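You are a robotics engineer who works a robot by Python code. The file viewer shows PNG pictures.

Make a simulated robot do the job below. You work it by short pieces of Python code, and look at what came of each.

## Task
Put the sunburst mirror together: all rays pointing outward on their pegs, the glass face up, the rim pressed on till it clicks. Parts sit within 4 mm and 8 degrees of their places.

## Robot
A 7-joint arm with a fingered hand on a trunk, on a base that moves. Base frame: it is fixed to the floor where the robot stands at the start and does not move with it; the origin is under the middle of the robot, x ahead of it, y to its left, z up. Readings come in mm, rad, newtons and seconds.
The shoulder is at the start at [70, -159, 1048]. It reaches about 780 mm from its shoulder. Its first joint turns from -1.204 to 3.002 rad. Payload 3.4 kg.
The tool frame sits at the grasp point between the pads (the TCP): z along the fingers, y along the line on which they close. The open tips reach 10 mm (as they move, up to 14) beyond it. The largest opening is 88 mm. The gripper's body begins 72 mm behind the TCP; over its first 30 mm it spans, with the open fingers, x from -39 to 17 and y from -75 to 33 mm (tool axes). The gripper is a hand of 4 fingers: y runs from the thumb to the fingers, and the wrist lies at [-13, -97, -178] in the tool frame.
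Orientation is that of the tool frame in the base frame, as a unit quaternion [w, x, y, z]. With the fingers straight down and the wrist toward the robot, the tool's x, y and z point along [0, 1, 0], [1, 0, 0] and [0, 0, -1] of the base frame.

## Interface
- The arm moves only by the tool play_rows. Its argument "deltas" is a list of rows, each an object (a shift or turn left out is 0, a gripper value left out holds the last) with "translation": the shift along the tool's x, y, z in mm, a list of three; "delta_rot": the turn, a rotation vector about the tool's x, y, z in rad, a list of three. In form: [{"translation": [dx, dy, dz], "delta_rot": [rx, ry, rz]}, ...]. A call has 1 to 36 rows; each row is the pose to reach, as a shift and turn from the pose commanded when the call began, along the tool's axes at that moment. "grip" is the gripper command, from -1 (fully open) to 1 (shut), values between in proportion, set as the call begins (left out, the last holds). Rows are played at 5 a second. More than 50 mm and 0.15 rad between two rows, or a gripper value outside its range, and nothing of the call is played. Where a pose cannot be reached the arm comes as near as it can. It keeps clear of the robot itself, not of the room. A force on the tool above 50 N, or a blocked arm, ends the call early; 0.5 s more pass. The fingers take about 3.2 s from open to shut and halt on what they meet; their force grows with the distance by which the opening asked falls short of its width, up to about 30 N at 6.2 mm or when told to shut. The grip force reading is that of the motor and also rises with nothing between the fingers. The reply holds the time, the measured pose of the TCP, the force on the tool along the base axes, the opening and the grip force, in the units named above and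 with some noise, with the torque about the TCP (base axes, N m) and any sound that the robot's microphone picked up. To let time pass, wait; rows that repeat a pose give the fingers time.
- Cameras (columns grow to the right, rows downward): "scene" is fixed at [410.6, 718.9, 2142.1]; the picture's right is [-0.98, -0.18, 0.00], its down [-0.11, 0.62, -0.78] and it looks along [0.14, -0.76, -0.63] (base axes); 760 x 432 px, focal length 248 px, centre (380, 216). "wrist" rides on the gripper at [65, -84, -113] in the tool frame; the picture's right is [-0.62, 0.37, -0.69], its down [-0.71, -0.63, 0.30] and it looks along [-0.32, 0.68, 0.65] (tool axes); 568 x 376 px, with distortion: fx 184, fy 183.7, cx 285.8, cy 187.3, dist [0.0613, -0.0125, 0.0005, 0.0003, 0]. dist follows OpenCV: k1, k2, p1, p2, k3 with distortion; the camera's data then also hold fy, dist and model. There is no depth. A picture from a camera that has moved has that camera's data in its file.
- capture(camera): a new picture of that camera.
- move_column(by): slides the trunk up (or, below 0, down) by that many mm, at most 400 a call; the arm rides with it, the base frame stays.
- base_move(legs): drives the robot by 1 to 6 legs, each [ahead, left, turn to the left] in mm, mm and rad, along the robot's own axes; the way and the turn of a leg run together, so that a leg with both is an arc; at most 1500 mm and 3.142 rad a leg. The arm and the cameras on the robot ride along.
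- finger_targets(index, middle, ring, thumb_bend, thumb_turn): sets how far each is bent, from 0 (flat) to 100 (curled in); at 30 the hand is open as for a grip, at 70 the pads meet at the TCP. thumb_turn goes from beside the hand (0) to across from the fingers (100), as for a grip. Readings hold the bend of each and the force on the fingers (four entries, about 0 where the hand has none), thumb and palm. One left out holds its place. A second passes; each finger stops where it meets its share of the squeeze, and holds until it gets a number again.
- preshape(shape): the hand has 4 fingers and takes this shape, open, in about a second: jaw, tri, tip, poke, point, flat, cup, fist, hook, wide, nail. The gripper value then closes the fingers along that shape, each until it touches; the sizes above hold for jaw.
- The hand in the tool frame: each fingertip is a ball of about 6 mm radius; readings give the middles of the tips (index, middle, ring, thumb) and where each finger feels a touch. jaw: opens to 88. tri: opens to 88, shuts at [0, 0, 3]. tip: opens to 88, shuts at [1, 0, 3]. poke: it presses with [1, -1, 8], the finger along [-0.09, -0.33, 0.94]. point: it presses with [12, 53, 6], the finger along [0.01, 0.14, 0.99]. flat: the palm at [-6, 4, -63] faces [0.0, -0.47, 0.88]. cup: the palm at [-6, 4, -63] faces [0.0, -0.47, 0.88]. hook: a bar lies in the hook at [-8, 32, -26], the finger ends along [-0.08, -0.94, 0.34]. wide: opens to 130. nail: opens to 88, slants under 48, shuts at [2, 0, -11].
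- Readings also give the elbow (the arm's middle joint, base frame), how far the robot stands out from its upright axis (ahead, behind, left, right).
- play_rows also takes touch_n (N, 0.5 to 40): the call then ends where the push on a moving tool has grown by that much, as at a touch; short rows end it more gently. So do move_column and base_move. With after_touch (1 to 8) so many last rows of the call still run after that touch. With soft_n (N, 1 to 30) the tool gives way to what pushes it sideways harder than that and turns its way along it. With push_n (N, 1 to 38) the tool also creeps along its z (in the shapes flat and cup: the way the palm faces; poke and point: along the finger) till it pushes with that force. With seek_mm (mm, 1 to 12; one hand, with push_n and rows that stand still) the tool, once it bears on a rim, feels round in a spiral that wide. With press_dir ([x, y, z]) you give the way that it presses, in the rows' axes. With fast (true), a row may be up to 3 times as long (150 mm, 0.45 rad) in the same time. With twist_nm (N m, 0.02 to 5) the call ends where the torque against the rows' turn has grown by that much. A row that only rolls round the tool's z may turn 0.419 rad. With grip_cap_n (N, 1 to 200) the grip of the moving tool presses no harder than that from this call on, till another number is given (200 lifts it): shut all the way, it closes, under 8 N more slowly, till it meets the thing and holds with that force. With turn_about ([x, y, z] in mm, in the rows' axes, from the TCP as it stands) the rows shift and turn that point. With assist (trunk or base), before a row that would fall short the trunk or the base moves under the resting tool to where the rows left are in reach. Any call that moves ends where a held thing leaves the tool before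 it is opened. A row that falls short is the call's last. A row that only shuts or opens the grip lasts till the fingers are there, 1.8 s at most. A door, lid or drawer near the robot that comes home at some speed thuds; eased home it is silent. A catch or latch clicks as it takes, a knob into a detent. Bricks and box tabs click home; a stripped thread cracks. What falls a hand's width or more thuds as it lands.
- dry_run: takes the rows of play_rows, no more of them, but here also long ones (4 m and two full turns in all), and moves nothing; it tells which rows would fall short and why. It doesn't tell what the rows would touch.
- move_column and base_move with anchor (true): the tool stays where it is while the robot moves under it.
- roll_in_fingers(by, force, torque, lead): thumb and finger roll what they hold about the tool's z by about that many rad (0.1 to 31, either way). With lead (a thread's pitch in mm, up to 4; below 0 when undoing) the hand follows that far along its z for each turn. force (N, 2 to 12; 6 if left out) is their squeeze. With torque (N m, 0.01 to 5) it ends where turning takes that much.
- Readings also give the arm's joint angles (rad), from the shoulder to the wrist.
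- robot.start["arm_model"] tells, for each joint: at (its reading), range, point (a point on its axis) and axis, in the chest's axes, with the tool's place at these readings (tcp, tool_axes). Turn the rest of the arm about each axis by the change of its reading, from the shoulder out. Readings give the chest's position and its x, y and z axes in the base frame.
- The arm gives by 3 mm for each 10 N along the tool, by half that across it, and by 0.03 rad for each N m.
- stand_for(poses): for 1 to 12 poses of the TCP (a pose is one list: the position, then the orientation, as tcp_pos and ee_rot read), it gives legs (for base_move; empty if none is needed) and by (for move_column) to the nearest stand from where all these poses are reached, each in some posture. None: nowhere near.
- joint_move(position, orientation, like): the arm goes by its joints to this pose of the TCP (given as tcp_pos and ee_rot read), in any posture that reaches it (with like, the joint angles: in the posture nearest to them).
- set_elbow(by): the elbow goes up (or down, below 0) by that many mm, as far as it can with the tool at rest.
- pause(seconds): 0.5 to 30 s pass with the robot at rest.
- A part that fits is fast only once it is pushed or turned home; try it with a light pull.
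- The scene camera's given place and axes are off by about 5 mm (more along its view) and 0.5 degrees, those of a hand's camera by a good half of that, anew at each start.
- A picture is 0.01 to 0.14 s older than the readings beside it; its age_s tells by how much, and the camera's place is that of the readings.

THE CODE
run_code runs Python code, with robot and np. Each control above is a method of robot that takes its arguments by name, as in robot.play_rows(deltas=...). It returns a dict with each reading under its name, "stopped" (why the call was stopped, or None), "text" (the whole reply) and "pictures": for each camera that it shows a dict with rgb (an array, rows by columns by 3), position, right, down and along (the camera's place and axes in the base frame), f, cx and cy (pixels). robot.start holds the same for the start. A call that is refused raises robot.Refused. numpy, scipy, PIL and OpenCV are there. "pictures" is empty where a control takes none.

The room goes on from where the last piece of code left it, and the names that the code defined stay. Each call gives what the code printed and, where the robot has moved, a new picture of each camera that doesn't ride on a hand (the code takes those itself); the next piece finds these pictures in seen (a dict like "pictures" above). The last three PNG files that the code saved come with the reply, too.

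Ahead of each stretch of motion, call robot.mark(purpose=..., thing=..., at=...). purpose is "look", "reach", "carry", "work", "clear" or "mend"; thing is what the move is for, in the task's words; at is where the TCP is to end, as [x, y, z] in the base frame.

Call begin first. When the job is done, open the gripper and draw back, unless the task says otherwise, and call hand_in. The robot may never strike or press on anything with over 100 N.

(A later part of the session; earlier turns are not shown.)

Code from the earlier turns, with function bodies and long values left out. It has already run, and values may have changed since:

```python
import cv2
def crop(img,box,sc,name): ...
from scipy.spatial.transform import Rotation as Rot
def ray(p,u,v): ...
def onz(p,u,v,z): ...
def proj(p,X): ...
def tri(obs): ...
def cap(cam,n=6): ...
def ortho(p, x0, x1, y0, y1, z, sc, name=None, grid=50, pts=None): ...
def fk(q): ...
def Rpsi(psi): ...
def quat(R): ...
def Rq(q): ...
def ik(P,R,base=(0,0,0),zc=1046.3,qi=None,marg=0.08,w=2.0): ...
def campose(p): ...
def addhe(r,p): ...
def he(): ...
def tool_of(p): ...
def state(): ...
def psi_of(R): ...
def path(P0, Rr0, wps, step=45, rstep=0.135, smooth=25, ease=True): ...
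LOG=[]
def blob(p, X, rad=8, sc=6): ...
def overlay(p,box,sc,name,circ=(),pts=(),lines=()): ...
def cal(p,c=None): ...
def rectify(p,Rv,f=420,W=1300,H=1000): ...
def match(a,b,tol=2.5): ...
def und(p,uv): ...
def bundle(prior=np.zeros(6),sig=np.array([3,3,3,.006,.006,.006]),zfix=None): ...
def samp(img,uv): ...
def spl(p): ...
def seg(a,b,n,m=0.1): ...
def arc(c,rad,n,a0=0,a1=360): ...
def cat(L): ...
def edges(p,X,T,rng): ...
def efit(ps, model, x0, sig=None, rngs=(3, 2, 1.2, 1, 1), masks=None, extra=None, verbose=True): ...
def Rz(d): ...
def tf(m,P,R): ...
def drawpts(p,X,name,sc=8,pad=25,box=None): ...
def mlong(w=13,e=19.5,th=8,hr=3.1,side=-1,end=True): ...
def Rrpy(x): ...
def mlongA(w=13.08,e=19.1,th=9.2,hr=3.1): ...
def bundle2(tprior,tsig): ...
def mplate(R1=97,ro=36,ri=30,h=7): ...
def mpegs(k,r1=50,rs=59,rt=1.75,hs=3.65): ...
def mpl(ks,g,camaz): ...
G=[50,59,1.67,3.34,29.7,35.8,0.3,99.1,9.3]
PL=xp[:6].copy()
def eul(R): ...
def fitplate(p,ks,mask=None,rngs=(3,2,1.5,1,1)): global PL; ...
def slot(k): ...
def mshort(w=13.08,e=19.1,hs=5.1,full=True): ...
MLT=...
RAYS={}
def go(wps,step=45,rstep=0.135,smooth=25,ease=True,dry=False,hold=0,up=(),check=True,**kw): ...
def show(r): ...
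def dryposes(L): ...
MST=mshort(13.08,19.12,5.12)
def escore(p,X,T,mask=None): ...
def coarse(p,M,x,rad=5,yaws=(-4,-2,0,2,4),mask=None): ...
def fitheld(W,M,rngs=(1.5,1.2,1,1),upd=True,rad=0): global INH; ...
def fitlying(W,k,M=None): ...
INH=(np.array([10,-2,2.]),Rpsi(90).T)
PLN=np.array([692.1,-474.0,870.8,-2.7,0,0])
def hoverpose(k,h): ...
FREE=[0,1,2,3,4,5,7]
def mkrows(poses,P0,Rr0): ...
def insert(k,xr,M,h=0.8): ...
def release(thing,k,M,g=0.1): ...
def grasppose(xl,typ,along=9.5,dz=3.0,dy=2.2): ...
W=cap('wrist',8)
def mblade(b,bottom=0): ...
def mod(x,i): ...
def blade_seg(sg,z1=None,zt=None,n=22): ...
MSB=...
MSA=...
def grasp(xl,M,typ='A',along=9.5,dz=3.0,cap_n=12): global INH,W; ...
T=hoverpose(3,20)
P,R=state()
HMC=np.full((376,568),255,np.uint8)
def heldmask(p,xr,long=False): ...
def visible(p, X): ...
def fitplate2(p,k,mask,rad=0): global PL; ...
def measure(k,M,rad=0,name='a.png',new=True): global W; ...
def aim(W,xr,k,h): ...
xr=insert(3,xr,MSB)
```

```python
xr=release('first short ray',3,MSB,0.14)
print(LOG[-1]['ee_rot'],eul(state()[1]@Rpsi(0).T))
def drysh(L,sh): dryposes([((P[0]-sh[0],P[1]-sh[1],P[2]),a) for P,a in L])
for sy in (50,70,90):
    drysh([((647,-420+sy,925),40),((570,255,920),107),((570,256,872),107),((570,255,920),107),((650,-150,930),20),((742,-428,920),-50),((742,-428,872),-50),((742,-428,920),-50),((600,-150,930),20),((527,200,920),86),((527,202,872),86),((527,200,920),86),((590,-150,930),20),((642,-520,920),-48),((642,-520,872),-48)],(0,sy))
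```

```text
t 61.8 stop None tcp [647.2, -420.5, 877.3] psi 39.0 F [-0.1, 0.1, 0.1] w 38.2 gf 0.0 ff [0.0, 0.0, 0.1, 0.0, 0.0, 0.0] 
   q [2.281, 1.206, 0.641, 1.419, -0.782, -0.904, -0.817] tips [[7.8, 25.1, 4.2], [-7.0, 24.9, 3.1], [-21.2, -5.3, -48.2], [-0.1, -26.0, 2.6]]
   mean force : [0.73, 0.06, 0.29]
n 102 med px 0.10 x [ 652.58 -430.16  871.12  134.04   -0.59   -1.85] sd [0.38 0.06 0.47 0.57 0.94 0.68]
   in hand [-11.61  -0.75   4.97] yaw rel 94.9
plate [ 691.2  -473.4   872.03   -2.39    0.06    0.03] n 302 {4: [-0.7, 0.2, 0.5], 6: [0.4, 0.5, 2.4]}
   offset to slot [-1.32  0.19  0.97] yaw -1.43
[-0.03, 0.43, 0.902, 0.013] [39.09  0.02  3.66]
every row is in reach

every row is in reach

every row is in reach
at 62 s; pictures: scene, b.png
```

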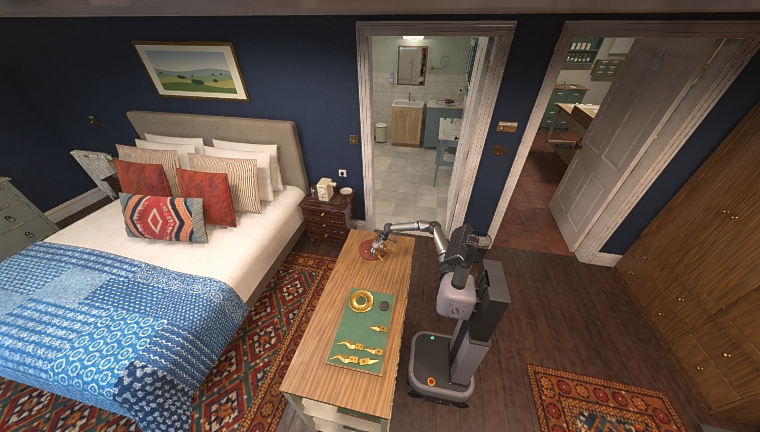

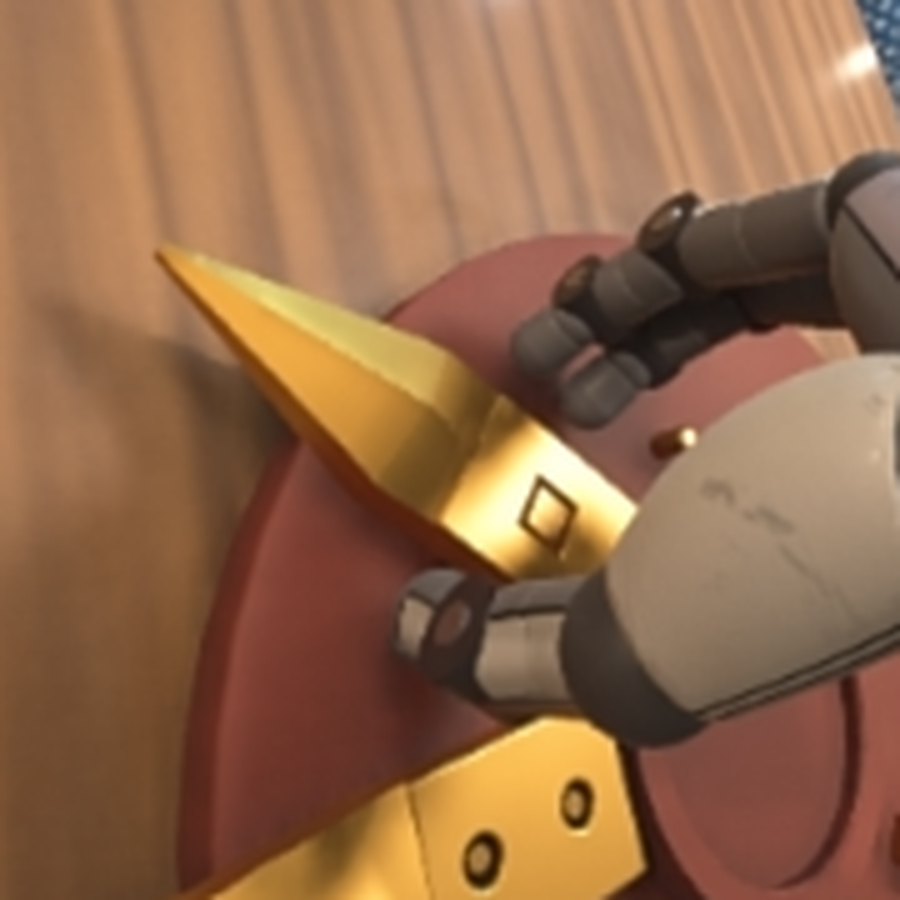

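```python
g=RAYS['S4'];Pg,Rg=grasppose(np.array([g[0],g[1],870,197]),'B')
robot.mark(purpose='reach',thing='second short ray',at=[float(v) for v in Pg.round()])
P,R=state()
r=go([(P+[0,0,45],R),(Pg+[0,-130,48],Rg@Rz(6)),(Pg+[0,-70,30],Rg)],up=(4,))
r=robot.base_move(legs=[[0,70,0]]);LOG.append(r);show(r);print(r['robot x, y, heading'])
W=cap('wrist',8);addhe(r,W)
MSF=cat([MST,blade_seg(1),blade_seg(-1)])
xl,X=fitlying(W,'S4',MSF);drawpts(cal(W),X,'a.png',5,55);print(tool_of(W)[0])
```

```text
t 66.7 stop None tcp [569.5, 185.4, 901.6] psi 107.5 F [-0.3, -1.0, 0.6] w 37.9 gf 0.1 ff [0.0, 0.0, 0.0, 0.0, 0.0, 0.1] 
   q [1.859, -0.223, 1.22, 0.956, -0.567, -0.997, -0.983] tips [[7.8, 25.1, 4.2], [-7.0, 24.9, 3.1], [-20.2, -6.1, -46.6], [-0.6, -25.0, 1.8]]
t 68.0 stop None tcp [570.9, 255.4, 901.6] psi 107.6 F [0.0, 0.1, -0.3] w 37.9 gf 0.2 ff [0.0, 0.1, 0.0, 0.0, 0.0, 0.1] 
   q [1.859, -0.223, 1.22, 0.956, -0.567, -0.997, -0.983] tips [[7.8, 25.1, 4.2], [-7.0, 24.9, 3.1], [-20.2, -6.1, -46.6], [-0.6, -25.0, 1.8]]
[124.0, -7.9, -0.004]
n 93 med px 0.18 x [578.5  258.15 869.25 197.22] sd [0.12 0.27 0.38 0.09]
[567.99 256.52 900.79]
at 68 s; pictures: scene, a.png
```

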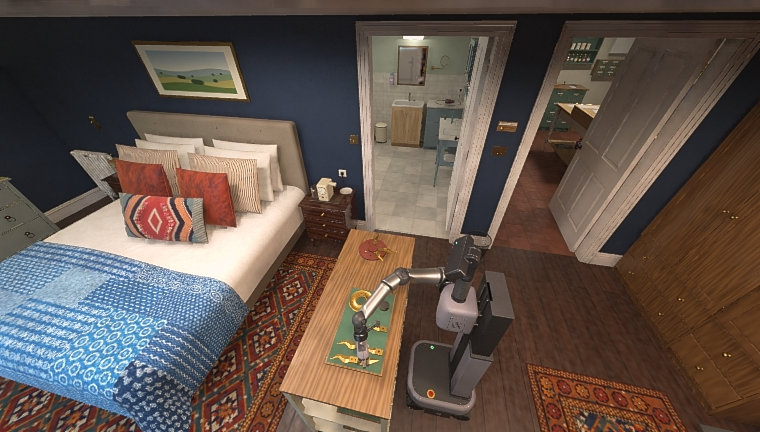

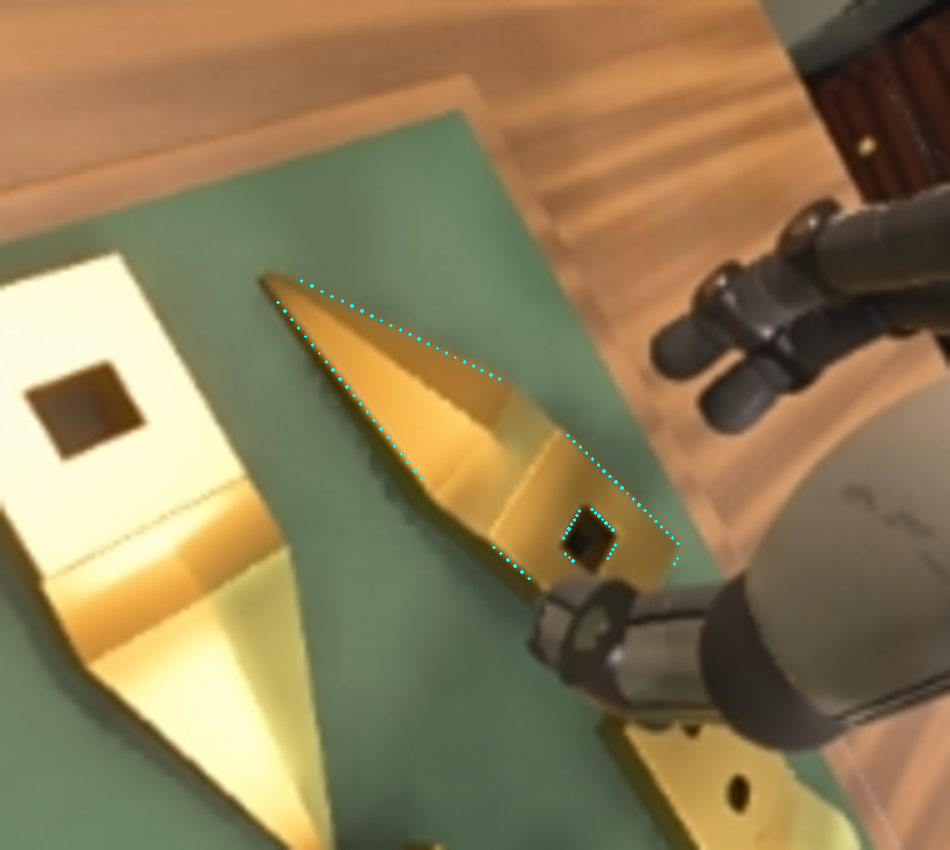

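```python
xr=grasp(xl,MSB,'B',along=11,dz=2.2)
```

```text
t 70.0 stop None tcp [570.0, 254.6, 872.4] psi 107.5 F [0.5, 0.0, 0.4] w 37.9 gf 0.0 ff [0.0, 0.1, 0.0, 0.0, 0.1, 0.0] 
   q [1.813, -0.222, 1.187, 0.981, -0.581, -0.937, -1.002] tips [[7.8, 25.1, 4.2], [-7.0, 24.9, 3.1], [-20.2, -6.1, -46.6], [-0.6, -25.0, 1.8]]
t 71.6 stop None tcp [569.0, 256.2, 873.4] psi 107.5 F [-0.4, -0.6, 0.2] w 21.3 gf 12.1 ff [6.2, 5.4, 0.0, 0.0, 11.4, 0.0] 
   q [1.813, -0.223, 1.187, 0.979, -0.581, -0.937, -1.002] tips [[7.3, 14.6, 3.2], [-7.0, 15.8, 3.1], [-20.3, -5.4, -51.1], [-0.7, -18.2, 1.9]]
   mean force : [-0.34, 0.13, 0.09]
   touch : [[7.1, 11.8, 3.2], [-7.2, 12.3, 2.7], None, [-0.4, -14.1, 1.3]]
n 90 med px 0.10 x [ 579.53  259.13  868.27 -157.58   -4.48   -4.08] sd [0.18 0.34 0.43 0.62 0.97 0.72]
   in hand [-12.59  -0.43   4.59] yaw rel 94.9
at 72 s; pictures: scene, a.png
```

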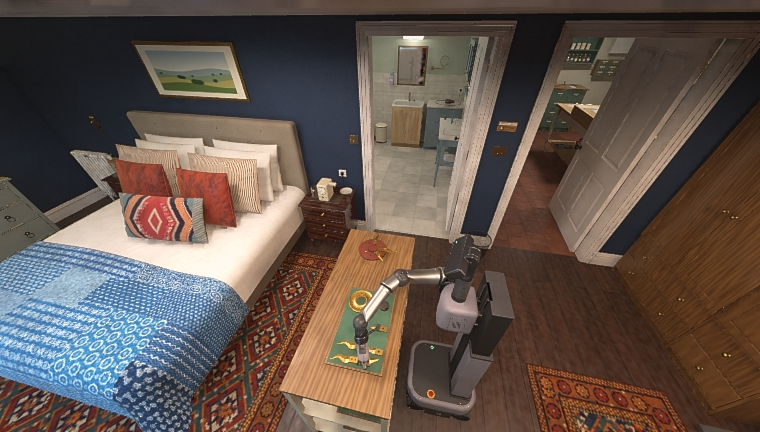

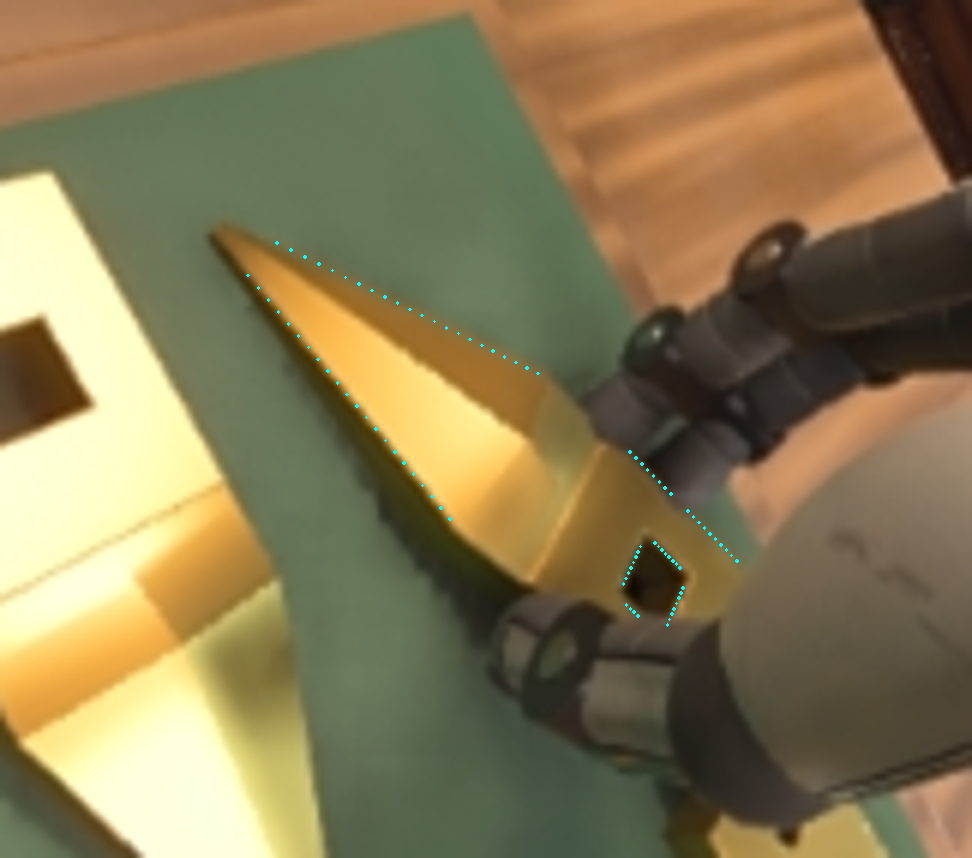

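```python
def fitflat(W,M,z0,sz=.6):
    global INH,INH0
    P,R=tool_of(W);p=cal(W);x0=np.r_[P+R@INH[0],eul(R@INH[1])];
    x0[:3]=onz(p,*proj(p,x0[:3])[0],P[2]-z0);x0[4:]=0;x0=coarse(p,M,x0,1,(-4,-3,-2,-1,0,1,2,3))
    x,E=efit([p],lambda x,i:tf(M,x[:3],Rrpy(x[3:6])),x0,sig=np.array([9,9,sz,9,.3,.5]),rngs=(1.5,1.2,1,1))
    INH=INH0=(R.T@(x[:3]-P),R.T@Rrpy(x[3:6]));print('   in hand',INH[0],'yaw rel %.1f'%((x[3]-psi_of(R)+180)%360-180))
    return x,tf(M,x[:3],Rrpy(x[3:6]))[0][E[0][2]]
def fitheld(W,M,rngs=(1.5,1.2,1,1),upd=True,rad=0,prior=True):
    global INH
    P,R=tool_of(W);p=cal(W);x0=np.r_[P+R@INH[0],eul(R@INH[1])];ex=None
    if prior:
        c=np.array([0,-2,3.]);cr=INH0[1].T@(c-INH0[0]);e0=eul(R@INH0[1])
        ex=lambda x:np.r_[(R.T@(x[:3]+Rrpy(x[3:6])@cr-P)-c)/[.5,.4,.25],((x[3]-e0[0]+180)%360-180)/.7,(x[5]-e0[2])/.7]
        best=None
        for a in np.arange(-14,14.1,1):
            Q=Rot.from_euler('y',a,degrees=True).as_matrix();y=np.r_[P+R@(c+Q@(INH[0]-c)),eul(R@Q@INH[1])];sc=escore(p,*tf(M,y[:3],Rrpy(y[3:6])))
            if best is None or sc>best[0]: best=(sc,y)
        x0=best[1]
    if rad: x0=coarse(p,M,x0,rad,(-4,-2,-1,0,1,2,4))
    x,E=efit([p],lambda x,i:tf(M,x[:3],Rrpy(x[3:6])),x0,rngs=rngs,extra=ex)
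    print('   in hand',R.T@(x[:3]-P),'yaw rel %.1f'%((x[3]-psi_of(R)+180)%360-180))
    if upd: INH=(R.T@(x[:3]-P),R.T@Rrpy(x[3:6]))
    return x,tf(M,x[:3],Rrpy(x[3:6]))[0][E[0][2]]
def grasp(xl,M,typ='A',along=9.5,dz=2.2,cap_n=12):
    global INH,W
    Pg,Rg=grasppose(xl,typ,along,dz)
    r=go([(Pg+[0,0,12],Rg),(Pg,Rg)],step=5,smooth=4,touch_n=3)
    if r['stopped'] and state()[0][2]>Pg[2]+3: raise RuntimeError('early touch')
    r=robot.play_rows(deltas=[{'translation':[0,0,0]}],grip=1,grip_cap_n=cap_n);LOG.append(r);show(r)
    INH=(Rg.T@(xl[:3]-Pg),Rg.T@Rz(xl[3]))
    W=cap('wrist',8);addhe(r,W)
    fitheld(W,M,rad=5,prior=False);xr,Xr=fitflat(W,M,dz+.4);drawpts(cal(W),Xr,'a.png',6,40)
    return xr
fitflat(W,MSB,2.7)
T=hoverpose(1,20);print(T[0],psi_of(T[1]))
robot.mark(purpose='carry',thing='second short ray',at=[round(T[0][0]),round(T[0][1]),874])
P,R=state()
r=go([(P+[0,0,48],R),((655,-90,935),Rpsi(30)),(T[0]+[-5,25,30],T[1]@Rz(-6)),T],up=(3,8))
xr=measure(1,MSB,rad=1)
```

```text
n 95 med px 0.19 x [ 578.62  257.98  869.82 -160.4    -0.09   -0.54] sd [0.15 0.28 0.32 0.21 0.3  0.41]
   in hand [-11.38  -1.26   3.03] yaw rel 92.1
[ 745.24 -427.9   893.83] -49.755075598618646
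t 77.8 stop None tcp [744.3, -429.6, 893.9] psi -49.7 F [0.4, -0.4, 0.0] w 21.0 gf 11.9 ff [6.4, 5.0, 0.0, 0.1, 11.3, 0.1] 
   q [2.203, 0.227, -0.363, 1.121, -0.29, -0.52, 0.731] tips [[7.3, 14.6, 3.2], [-7.0, 15.8, 3.1], [-20.6, -3.9, -54.8], [-0.8, -18.2, 2.3]]
   touch : [[7.0, 12.3, 3.3], [-6.5, 12.0, 3.1], None, [0.3, -14.2, 1.3]]
n 97 med px 0.14 x [ 734.07 -437.06  891.11   42.97   -2.87   -1.22] sd [0.07 0.2  0.22 0.45 0.68 0.38]
   in hand [-11.39  -1.16   3.53] yaw rel 92.6
plate [ 691.32 -473.29  872.18   -2.56    0.06    0.21] n 331 {3: [-0.1, 0.6, 1.1], 4: [0.2, 0.6, 0.5], 6: [0.1, -0.3, 2.4]}
   offset to slot [  0.8    3.58 -18.82] yaw -0.53
at 78 s; pictures: scene, a.png
```

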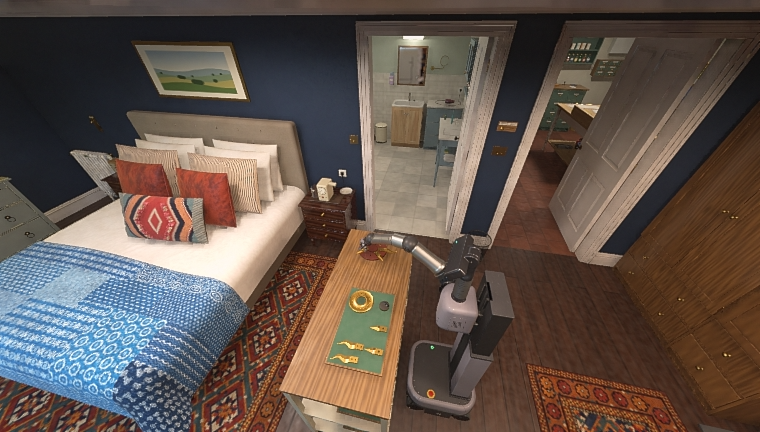

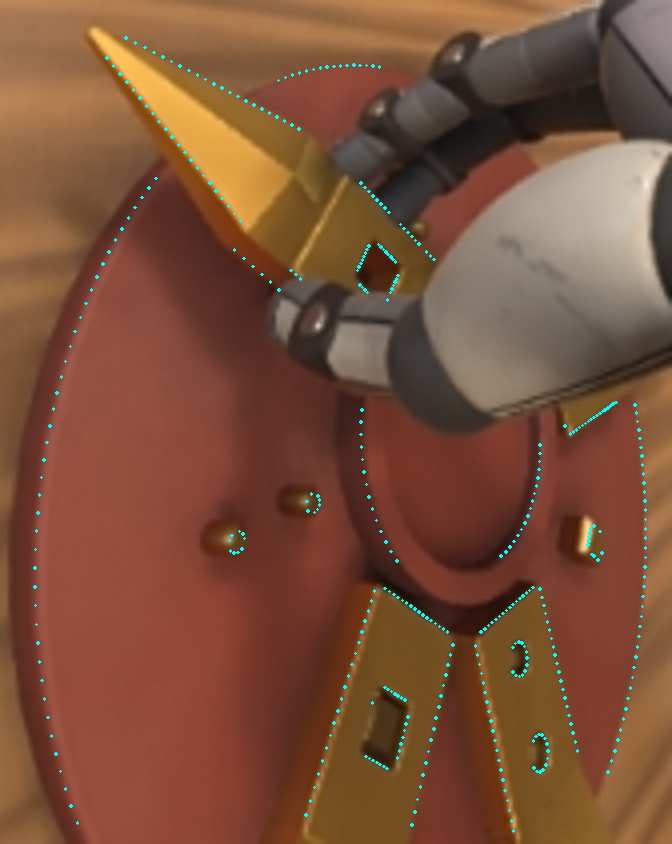

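```python
xr[4]=0
xr=insert(1,xr,MSB)
```

```text
offset to slot [  0.8    3.58 -18.82] yaw -0.53
t 80.0 stop stopped in row 8: the force on the tool changed by as much as was asked; the commanded pose now lies on the row's line, as far along as the tool got tcp [747.7, -424.1, 878.2] psi -50.2 F [0.4, 1.0, 2.1] w 20.9 gf 12.2 ff [6.3, 5.5, 0.0, 0.0, 12.0, 0.1] 
   q [2.162, 0.213, -0.367, 1.11, -0.281, -0.504, 0.759] tips [[7.3, 14.6, 3.2], [-8.4, 15.8, 3.8], [-20.6, -3.9, -54.8], [-0.8, -18.2, 2.3]]
   touch : [[7.0, 10.9, 3.1], [-7.6, 12.1, 3.0], None, [0.4, -13.6, 1.4]]
n 104 med px 0.14 x [ 737.26 -431.38  878.76   41.87    9.97   -1.1 ] sd [0.07 0.24 0.24 0.44 0.7  0.43]
   in hand [-11.21  -0.86   0.93] yaw rel 92.1
plate [ 691.23 -472.06  872.28   -2.01   -0.13    0.03] n 329 {3: [-0.0, 0.3, 0.5], 4: [0.4, 0.1, 0.6], 6: [0.1, -0.9, 1.9]}
   offset to slot [-2.87 -0.44 -6.35] yaw 1.12
at 80 s; pictures: scene, a.png, w.png
```

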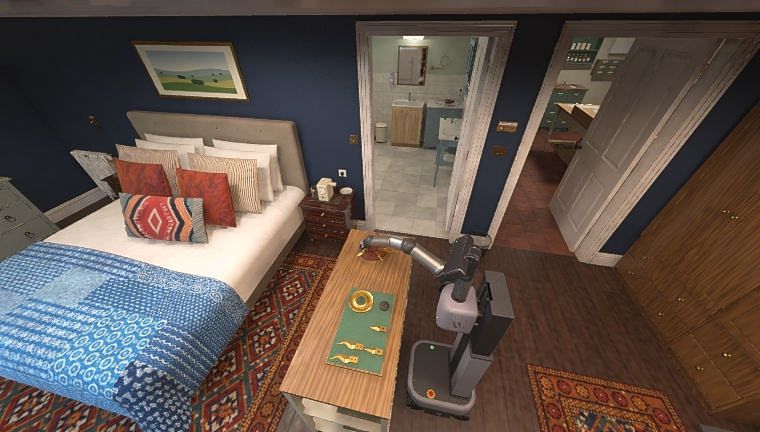

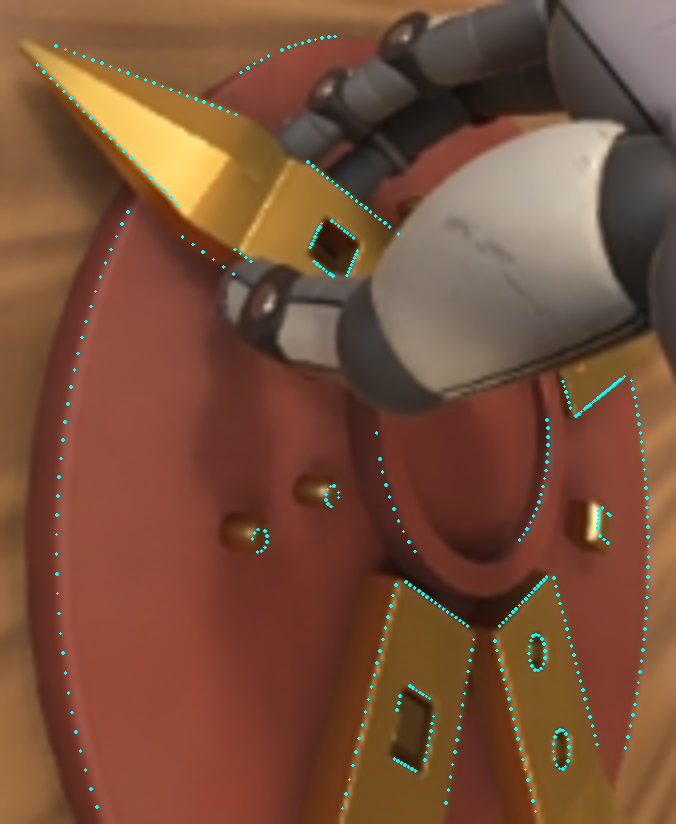

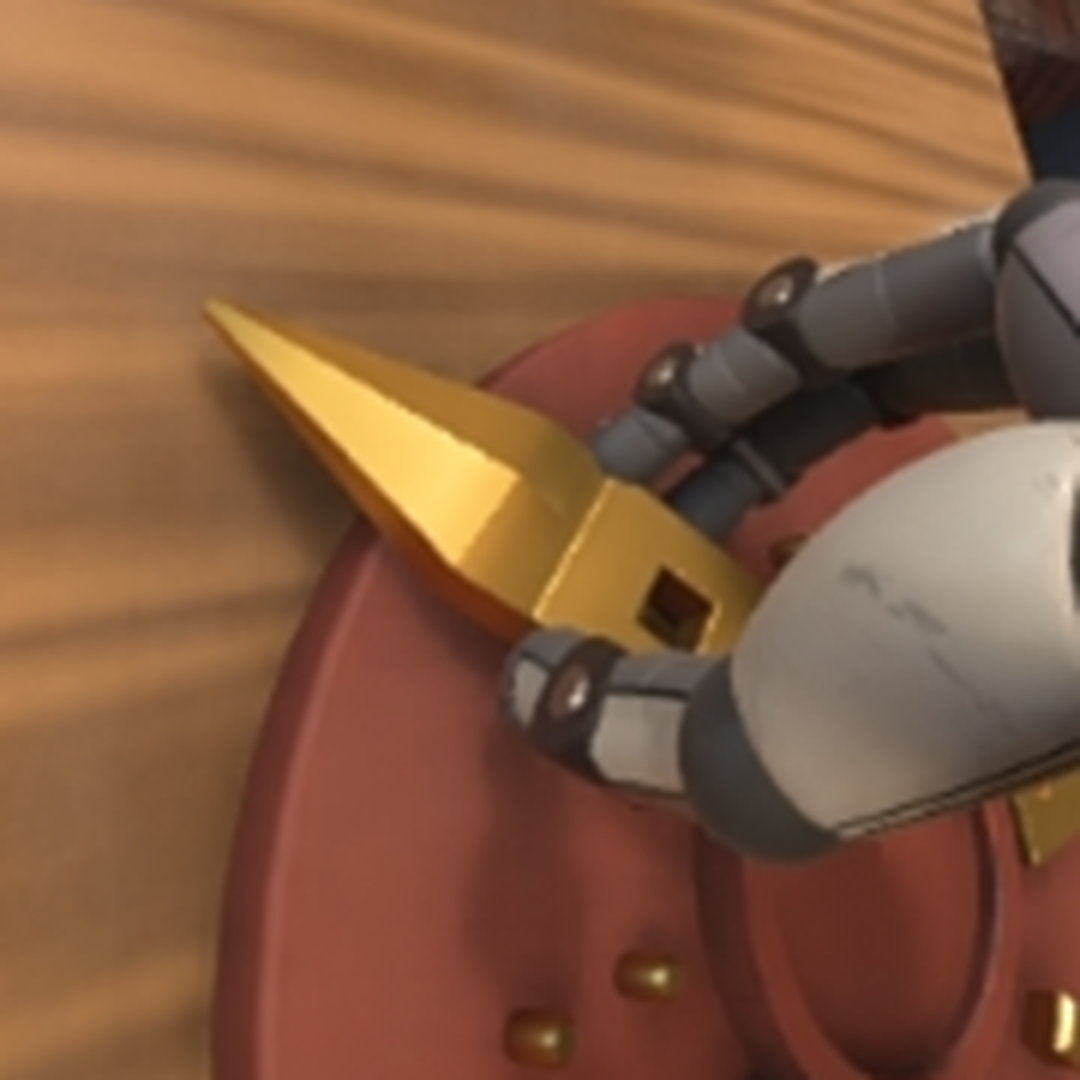

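```python
ALLW=[W]
P,R=state()
robot.mark(purpose='mend',thing='second short ray',at=[float(v) for v in (P+[-2.2,0.2,-5]).round()])
r=go([(P+[-2.2,0.15,3.5],R)],up=(2.5,),step=2,ease=False)
xr=measure(1,MSB,rad=1);ALLW.append(W)
```

```text
t 81.0 stop None tcp [745.1, -424.6, 880.9] psi -50.2 F [-0.2, -0.6, 0.5] w 20.8 gf 11.7 ff [6.3, 5.3, 0.1, 0.1, 11.6, 0.0] 
   q [2.178, 0.213, -0.37, 1.126, -0.281, -0.501, 0.756] tips [[7.3, 14.6, 3.2], [-6.2, 16.2, 2.9], [-20.6, -3.9, -54.8], [-1.3, -18.8, 2.2]]
   touch : [[6.7, 12.6, 3.4], [-8.1, 11.4, 3.5], None, [0.2, -14.2, 2.0]]
n 99 med px 0.18 x [ 734.   -432.4   881.08   42.4     5.8    -1.35] sd [0.08 0.24 0.25 0.5  0.81 0.42]
   in hand [-11.86  -0.92   1.63] yaw rel 92.6
plate [ 690.52 -472.08  872.4    -2.1    -0.04    0.06] n 337 {3: [-0.1, 0.3, 0.4], 4: [0.3, 0.2, 0.1], 6: [-0.0, -0.8, 2.1]}
   offset to slot [-0.26  0.49 -8.61] yaw 0.50
at 81 s; pictures: scene, a.png
```

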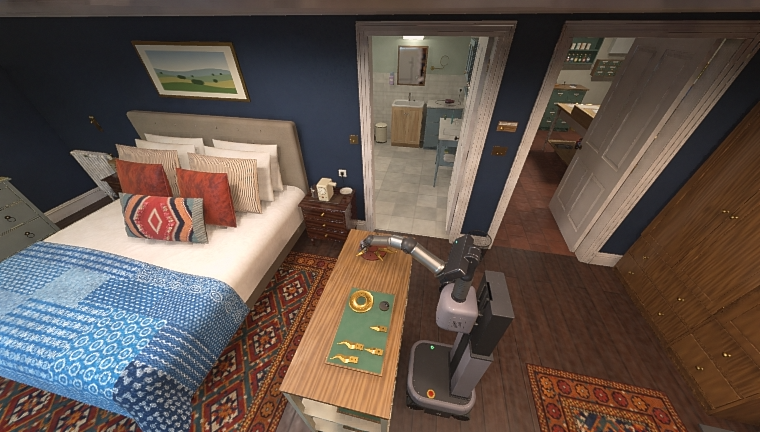

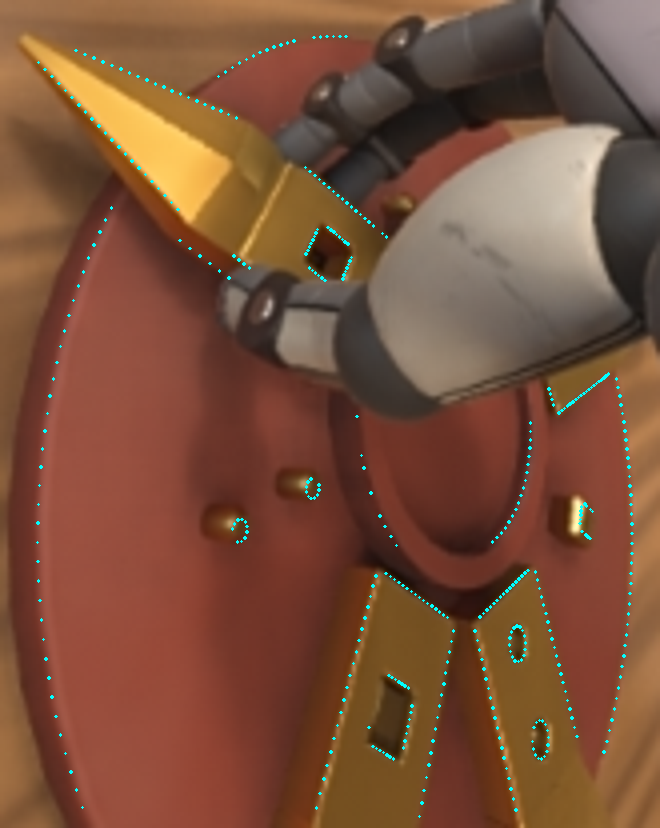

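```python
P,R=state()
robot.mark(purpose='carry',thing='second short ray',at=[float(v) for v in (P+[0,0,-7]).round()])
r=go([(P+[0,0.1,-7],R)],step=1.8,ease=False,touch_n=4)
xr=measure(1,MSB,rad=1);ALLW.append(W);crop(W['rgb'],(170,130,350,310),6,'w.png')
```

```text
t 82.1 stop None tcp [745.0, -424.3, 875.8] psi -50.2 F [1.4, -2.7, 1.7] w 20.7 gf 10.9 ff [7.4, 6.1, 0.0, 0.1, 10.9, 0.0] 
   q [2.166, 0.209, -0.372, 1.131, -0.281, -0.487, 0.763] tips [[7.3, 14.6, 3.2], [-6.2, 16.2, 2.9], [-20.6, -3.9, -54.8], [-1.3, -18.8, 2.2]]
   touch : [[6.7, 12.2, 3.2], [-7.9, 13.2, 3.6], None, [-0.3, -13.2, 2.3]]
n 98 med px 0.14 x [ 734.1  -432.69  874.57   42.25    5.76   -1.48] sd [0.08 0.25 0.25 0.53 0.85 0.41]
   in hand [-11.77  -0.57   1.54] yaw rel 92.4
plate [ 690.05 -473.45  871.19   -2.66    0.07    0.15] n 294 {3: [0.5, 0.5, 1.2], 4: [0.5, 0.4, 0.9], 6: [0.0, -0.3, 2.5]}
   offset to slot [-0.45 -1.02 -3.32] yaw 0.08
at 82 s; pictures: scene, a.png, w.png
```

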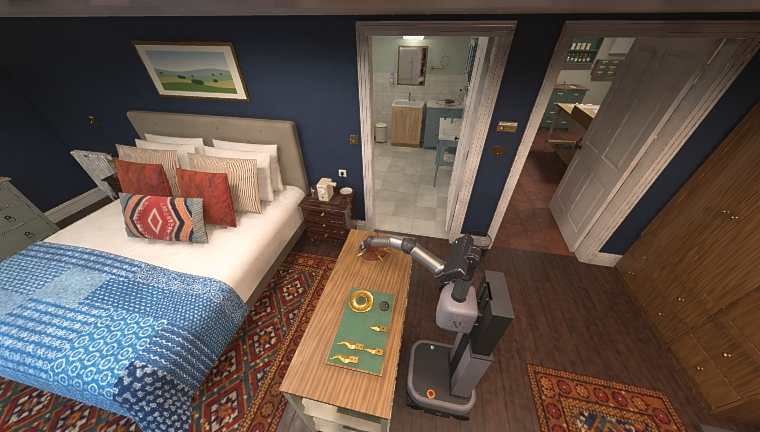

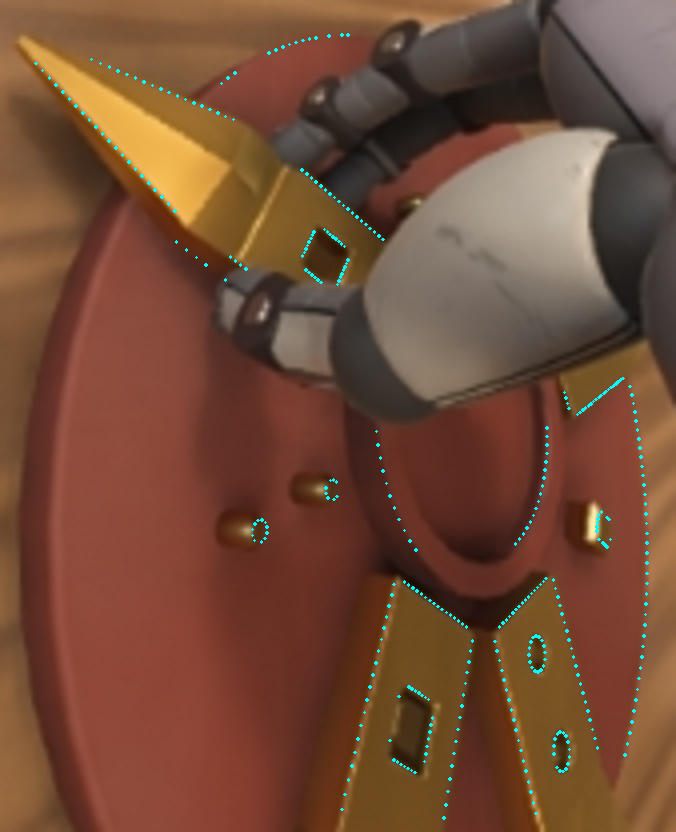

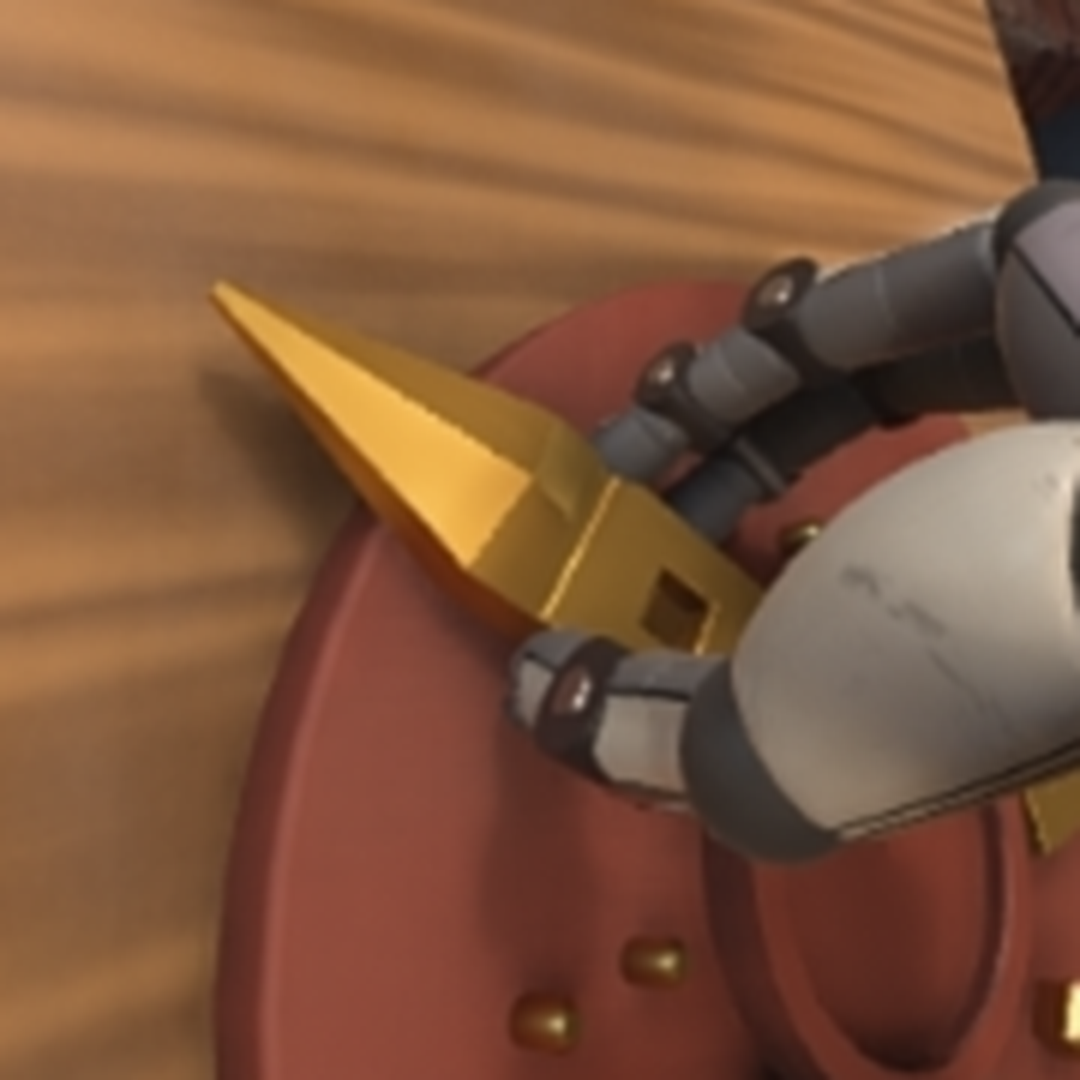

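```python
P,R=state()
r=go([(P+[0.1,-0.6,-2.0],R)],step=1.2,ease=False,touch_n=4)
xr=measure(1,MSB,rad=1);ALLW.append(W)
if xr[2]-slot(1)[0][2]<2.8:
    xr=release('second short ray',1,MSB,0.14);ALLW.append(W)
```

```text
t 82.8 stop None tcp [743.7, -425.7, 874.2] psi -50.2 F [-0.1, -0.6, 2.4] w 20.7 gf 12.1 ff [6.8, 5.2, 0.0, 0.0, 11.7, 0.0] 
   q [2.161, 0.213, -0.37, 1.124, -0.279, -0.487, 0.761] tips [[7.3, 14.6, 3.2], [-6.2, 16.2, 2.9], [-20.6, -3.9, -54.8], [-1.3, -18.8, 2.2]]
   touch : [[6.6, 11.7, 2.5], [-8.4, 13.8, 2.6], None, [-1.4, -13.3, 3.0]]
n 94 med px 0.14 x [ 734.12 -432.62  873.41   41.43    2.8    -1.43] sd [0.09 0.24 0.24 0.55 0.85 0.38]
   in hand [-11.93  -0.65   2.23] yaw rel 91.7
plate [ 690.61 -472.38  873.02   -2.73    0.17    0.23] n 313 {3: [0.4, 0.5, 1.0], 4: [0.4, 0.2, 0.7], 6: [0.1, -0.5, 2.6]}
   offset to slot [ 0.15 -0.08 -0.34] yaw 0.84
t 84.4 stop None tcp [746.0, -425.5, 874.4] psi -50.2 F [0.2, -0.8, 1.3] w 40.0 gf 0.0 ff [0.7, 0.1, 0.1, 0.1, 0.0, 0.0] 
   q [2.159, 0.213, -0.37, 1.122, -0.279, -0.487, 0.763] tips [[7.3, 25.5, 4.4], [-6.7, 26.7, 2.7], [-21.3, -6.4, -45.5], [-0.3, -25.2, 1.8]]
   mean force : [-0.3, -0.09, 0.97]
   touch : [[11.1, 26.1, 9.6], None, None, None]
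n 101 med px 0.14 x [ 734.47 -432.5   871.58   42.2     0.08   -1.25] sd [0.09 0.24 0.23 0.55 0.85 0.38]
   in hand [-12.57  -1.03   2.73] yaw rel 92.4
plate [ 691.16 -471.45  872.26   -2.23    0.      0.23] n 321 {3: [-0.1, 0.4, 0.3], 4: [0.3, 0.4, 0.6], 6: [0.1, -0.7, 3.0]}
   offset to slot [-0.01  1.13  0.84] yaw 0.57
at 84 s; pictures: scene, a.png, b.png
```

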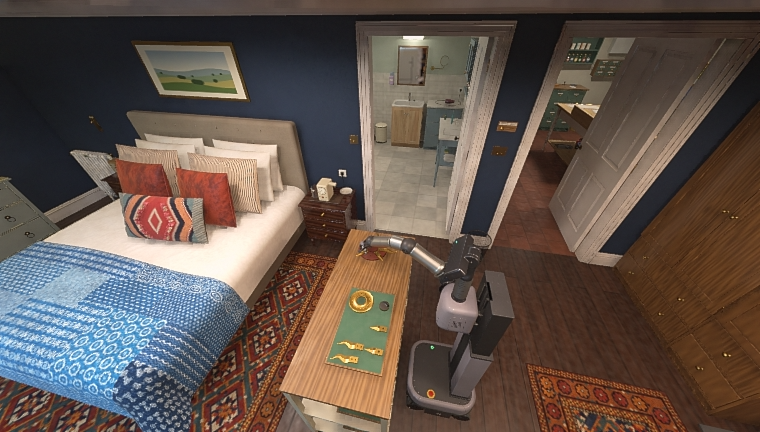

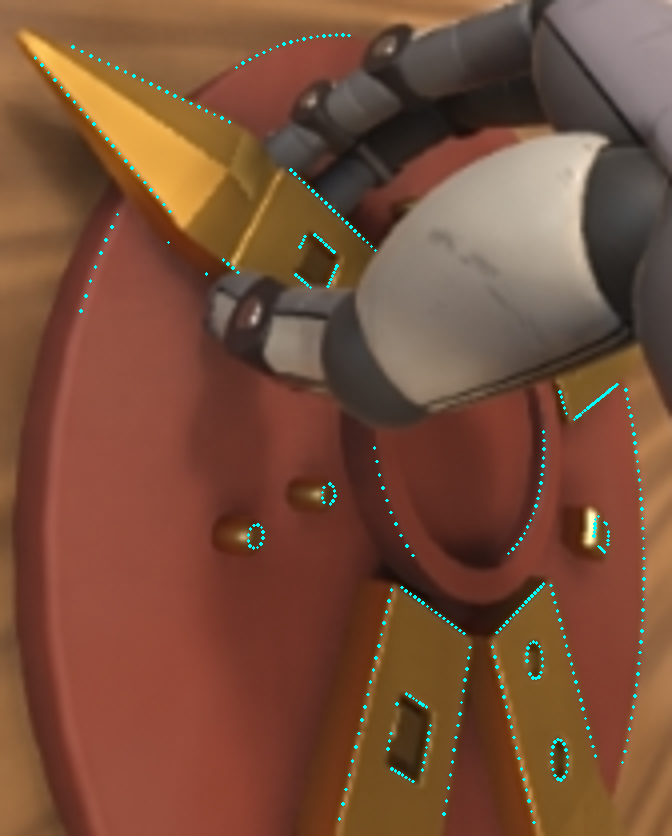

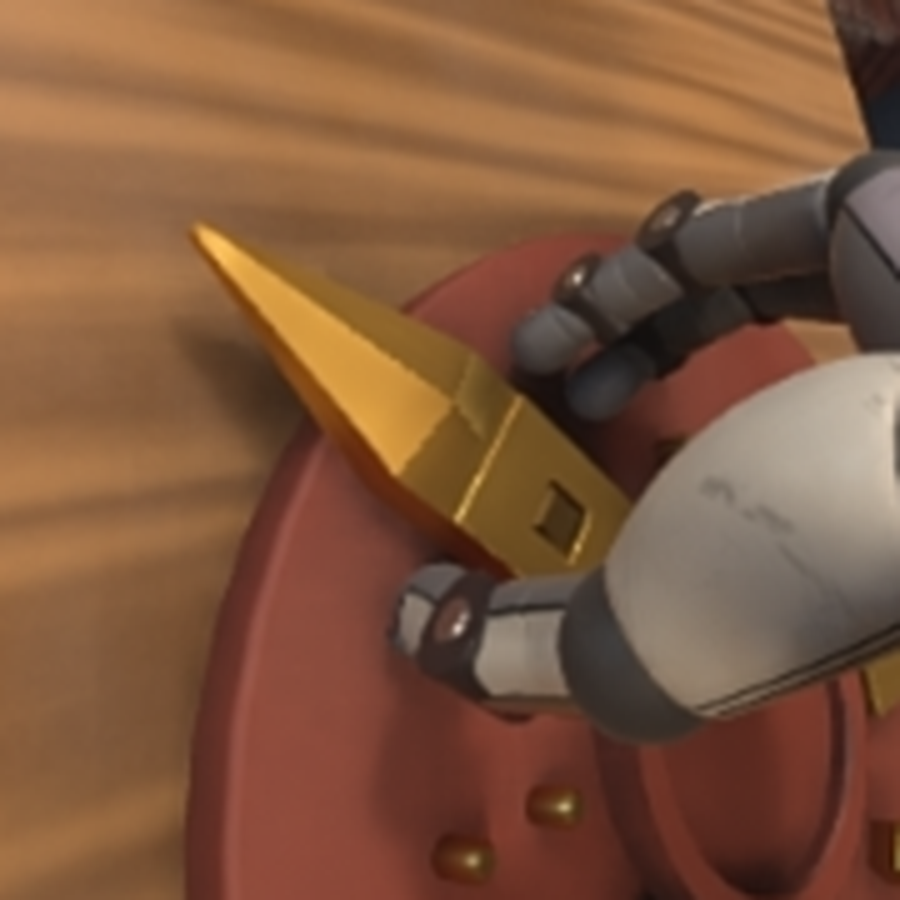

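```python
PLN=np.array([691.3,-473.0,871.5,-2.6,0,0])
g=RAYS['S3'];Pg,Rg=grasppose(np.array([g[0]+.5,g[1]+1,870,-3]),'A')
robot.mark(purpose='reach',thing='third short ray',at=[float(v) for v in Pg.round()])
P,R=state()
r=go([(P+[0,0,48],R),(Pg+[8,-25,50],Rg@Rz(6)),(Pg+[0,0,22],Rg)],up=(2,6))
W=cap('wrist',8);addhe(r,W)
xl,X=fitlying(W,'S3');drawpts(cal(W),X,'b.png',5,55);print(tool_of(W)[0])
```

```text
t 90.3 stop None tcp [527.6, 204.6, 893.8] psi 87.0 F [-0.3, -0.3, 0.4] w 37.8 gf 0.0 ff [0.0, 0.0, 0.1, 0.0, 0.0, 0.0] 
   q [2.131, 0.016, 1.052, 1.613, -0.698, -0.503, -0.41] tips [[7.3, 24.8, 3.8], [-6.7, 25.4, 4.7], [-21.3, -6.4, -45.5], [-0.3, -25.2, 1.8]]
n 81 med px 0.06 x [518.44 202.05 869.66  -2.79] sd [0.12 0.19 0.34 0.22]
[527.16 205.4  893.79]
at 90 s; pictures: scene, b.png
```

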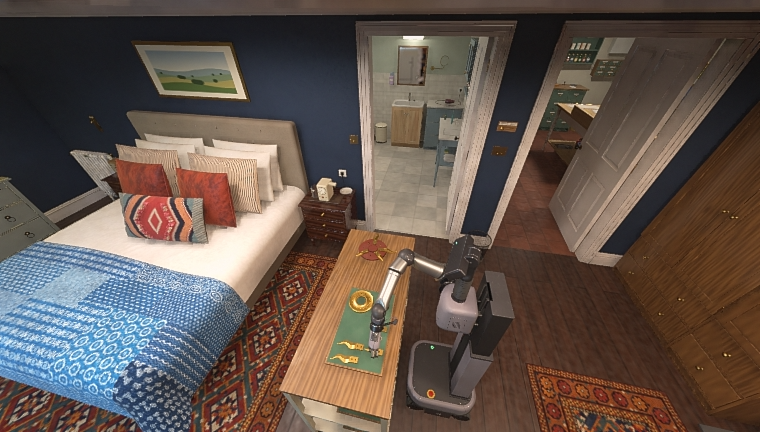

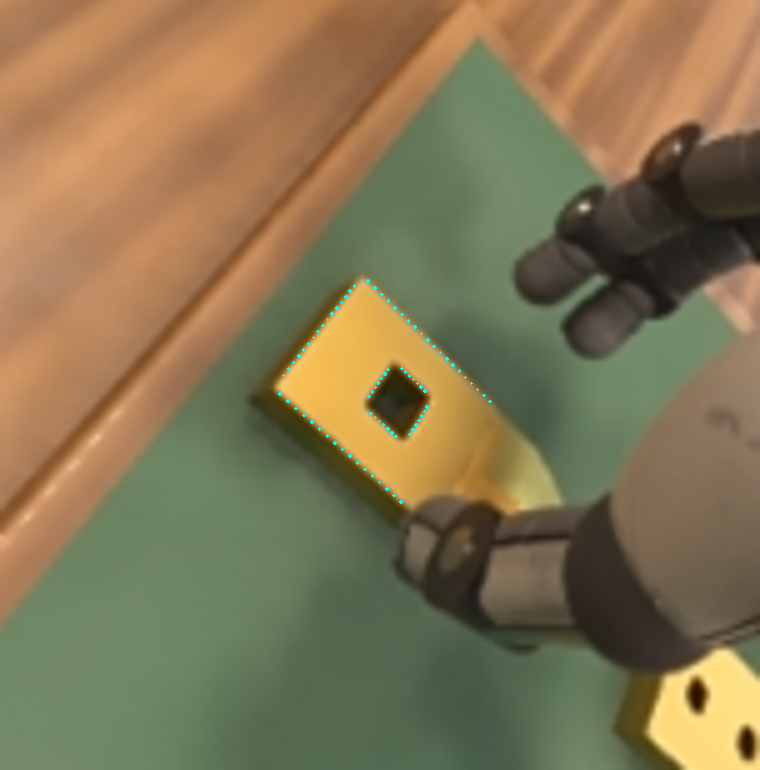

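```python
xr=grasp(xl,MSA,'A',along=11.5)
ff=LOG[-1]['finger forces']
if min(ff[0],ff[1])>2 and ff[4]>8 and LOG[-1]['width']>17:
    T=hoverpose(5,18);print(T[0],psi_of(T[1]))
    robot.mark(purpose='carry',thing='third short ray',at=[round(T[0][0]),round(T[0][1]),874])
    P,R=state()
    r=go([(P+[0,0,48],R),((590,-150,932),Rpsi(20)),(T[0]+[-4,25,30],T[1]@Rz(-6)),T],up=(3,8))
    xr=measure(5,MSA,rad=1,name='b.png');ALLW.append(W)
```

```text
t 92.1 stop None tcp [533.4, 202.0, 872.8] psi 87.5 F [-1.3, 0.2, -0.1] w 37.8 gf 0.1 ff [0.1, 0.1, 0.0, 0.0, 0.0, 0.0] 
   q [2.084, 0.012, 1.028, 1.6, -0.714, -0.476, -0.443] tips [[7.3, 24.8, 3.8], [-6.7, 25.4, 4.7], [-21.3, -6.4, -45.5], [-0.3, -25.2, 1.8]]
t 93.7 stop None tcp [533.4, 202.0, 872.7] psi 87.5 F [0.6, 1.0, 0.1] w 20.0 gf 12.0 ff [6.2, 5.1, 0.0, 0.1, 11.3, 0.0] 
   q [2.084, 0.012, 1.028, 1.6, -0.714, -0.476, -0.443] tips [[7.5, 14.7, 4.7], [-6.9, 15.1, 3.5], [-20.9, -5.5, -51.3], [0.1, -19.2, 1.9]]
   mean force : [0.08, 0.04, 0.02]
   touch : [[7.3, 11.6, 4.2], [-7.6, 12.7, 2.6], None, [-0.5, -14.8, 2.0]]
n 111 med px 0.10 x [517.08 200.24 870.45  -1.53  -0.51  -1.24] sd [0.14 0.27 0.42 0.32 0.46 0.36]
   in hand [14.26 -2.85  1.95] yaw rel -89.0
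n 111 med px 0.10 x [517.26 200.66 869.78  -1.26  -0.08  -0.63] sd [0.11 0.21 0.33 0.26 0.25 0.28]
   in hand [14.1  -2.42  2.62] yaw rel -88.8
[ 638.71 -523.88  892.12] -48.83060569381491
t 99.0 stop None tcp [640.7, -525.1, 890.5] psi -48.7 F [0.3, 0.0, -0.9] w 20.0 gf 11.8 ff [6.2, 5.3, 0.0, 0.1, 11.6, 0.0] 
   q [2.461, 0.48, -0.478, 1.396, -0.433, -0.328, 0.545] tips [[7.4, 15.7, 3.2], [-6.9, 15.1, 3.5], [-20.5, -3.9, -54.6], [-1.4, -18.9, 2.2]]
   touch : [[6.8, 11.2, 2.9], [-7.8, 11.8, 3.0], None, [-0.1, -14.4, 2.2]]
n 109 med px 0.10 x [ 649.92 -515.44  886.85 -137.25    0.48   -0.03] sd [0.05 0.17 0.22 0.3  0.53 0.27]
   in hand [13.88 -2.66  2.59] yaw rel -88.5
plate [ 691.91 -473.66  870.67   -2.69   -0.02   -0.07] n 546 {1: [1.0, 0.0, 0.0], 3: [0.4, 0.3, 1.3], 4: [-0.1, 0.4, 0.6], 6: [0.2, 0.3, 2.9]}
   offset to slot [ -1.64   2.06 -16.15] yaw -0.43
at 99 s; pictures: scene, a.png, b.png
```

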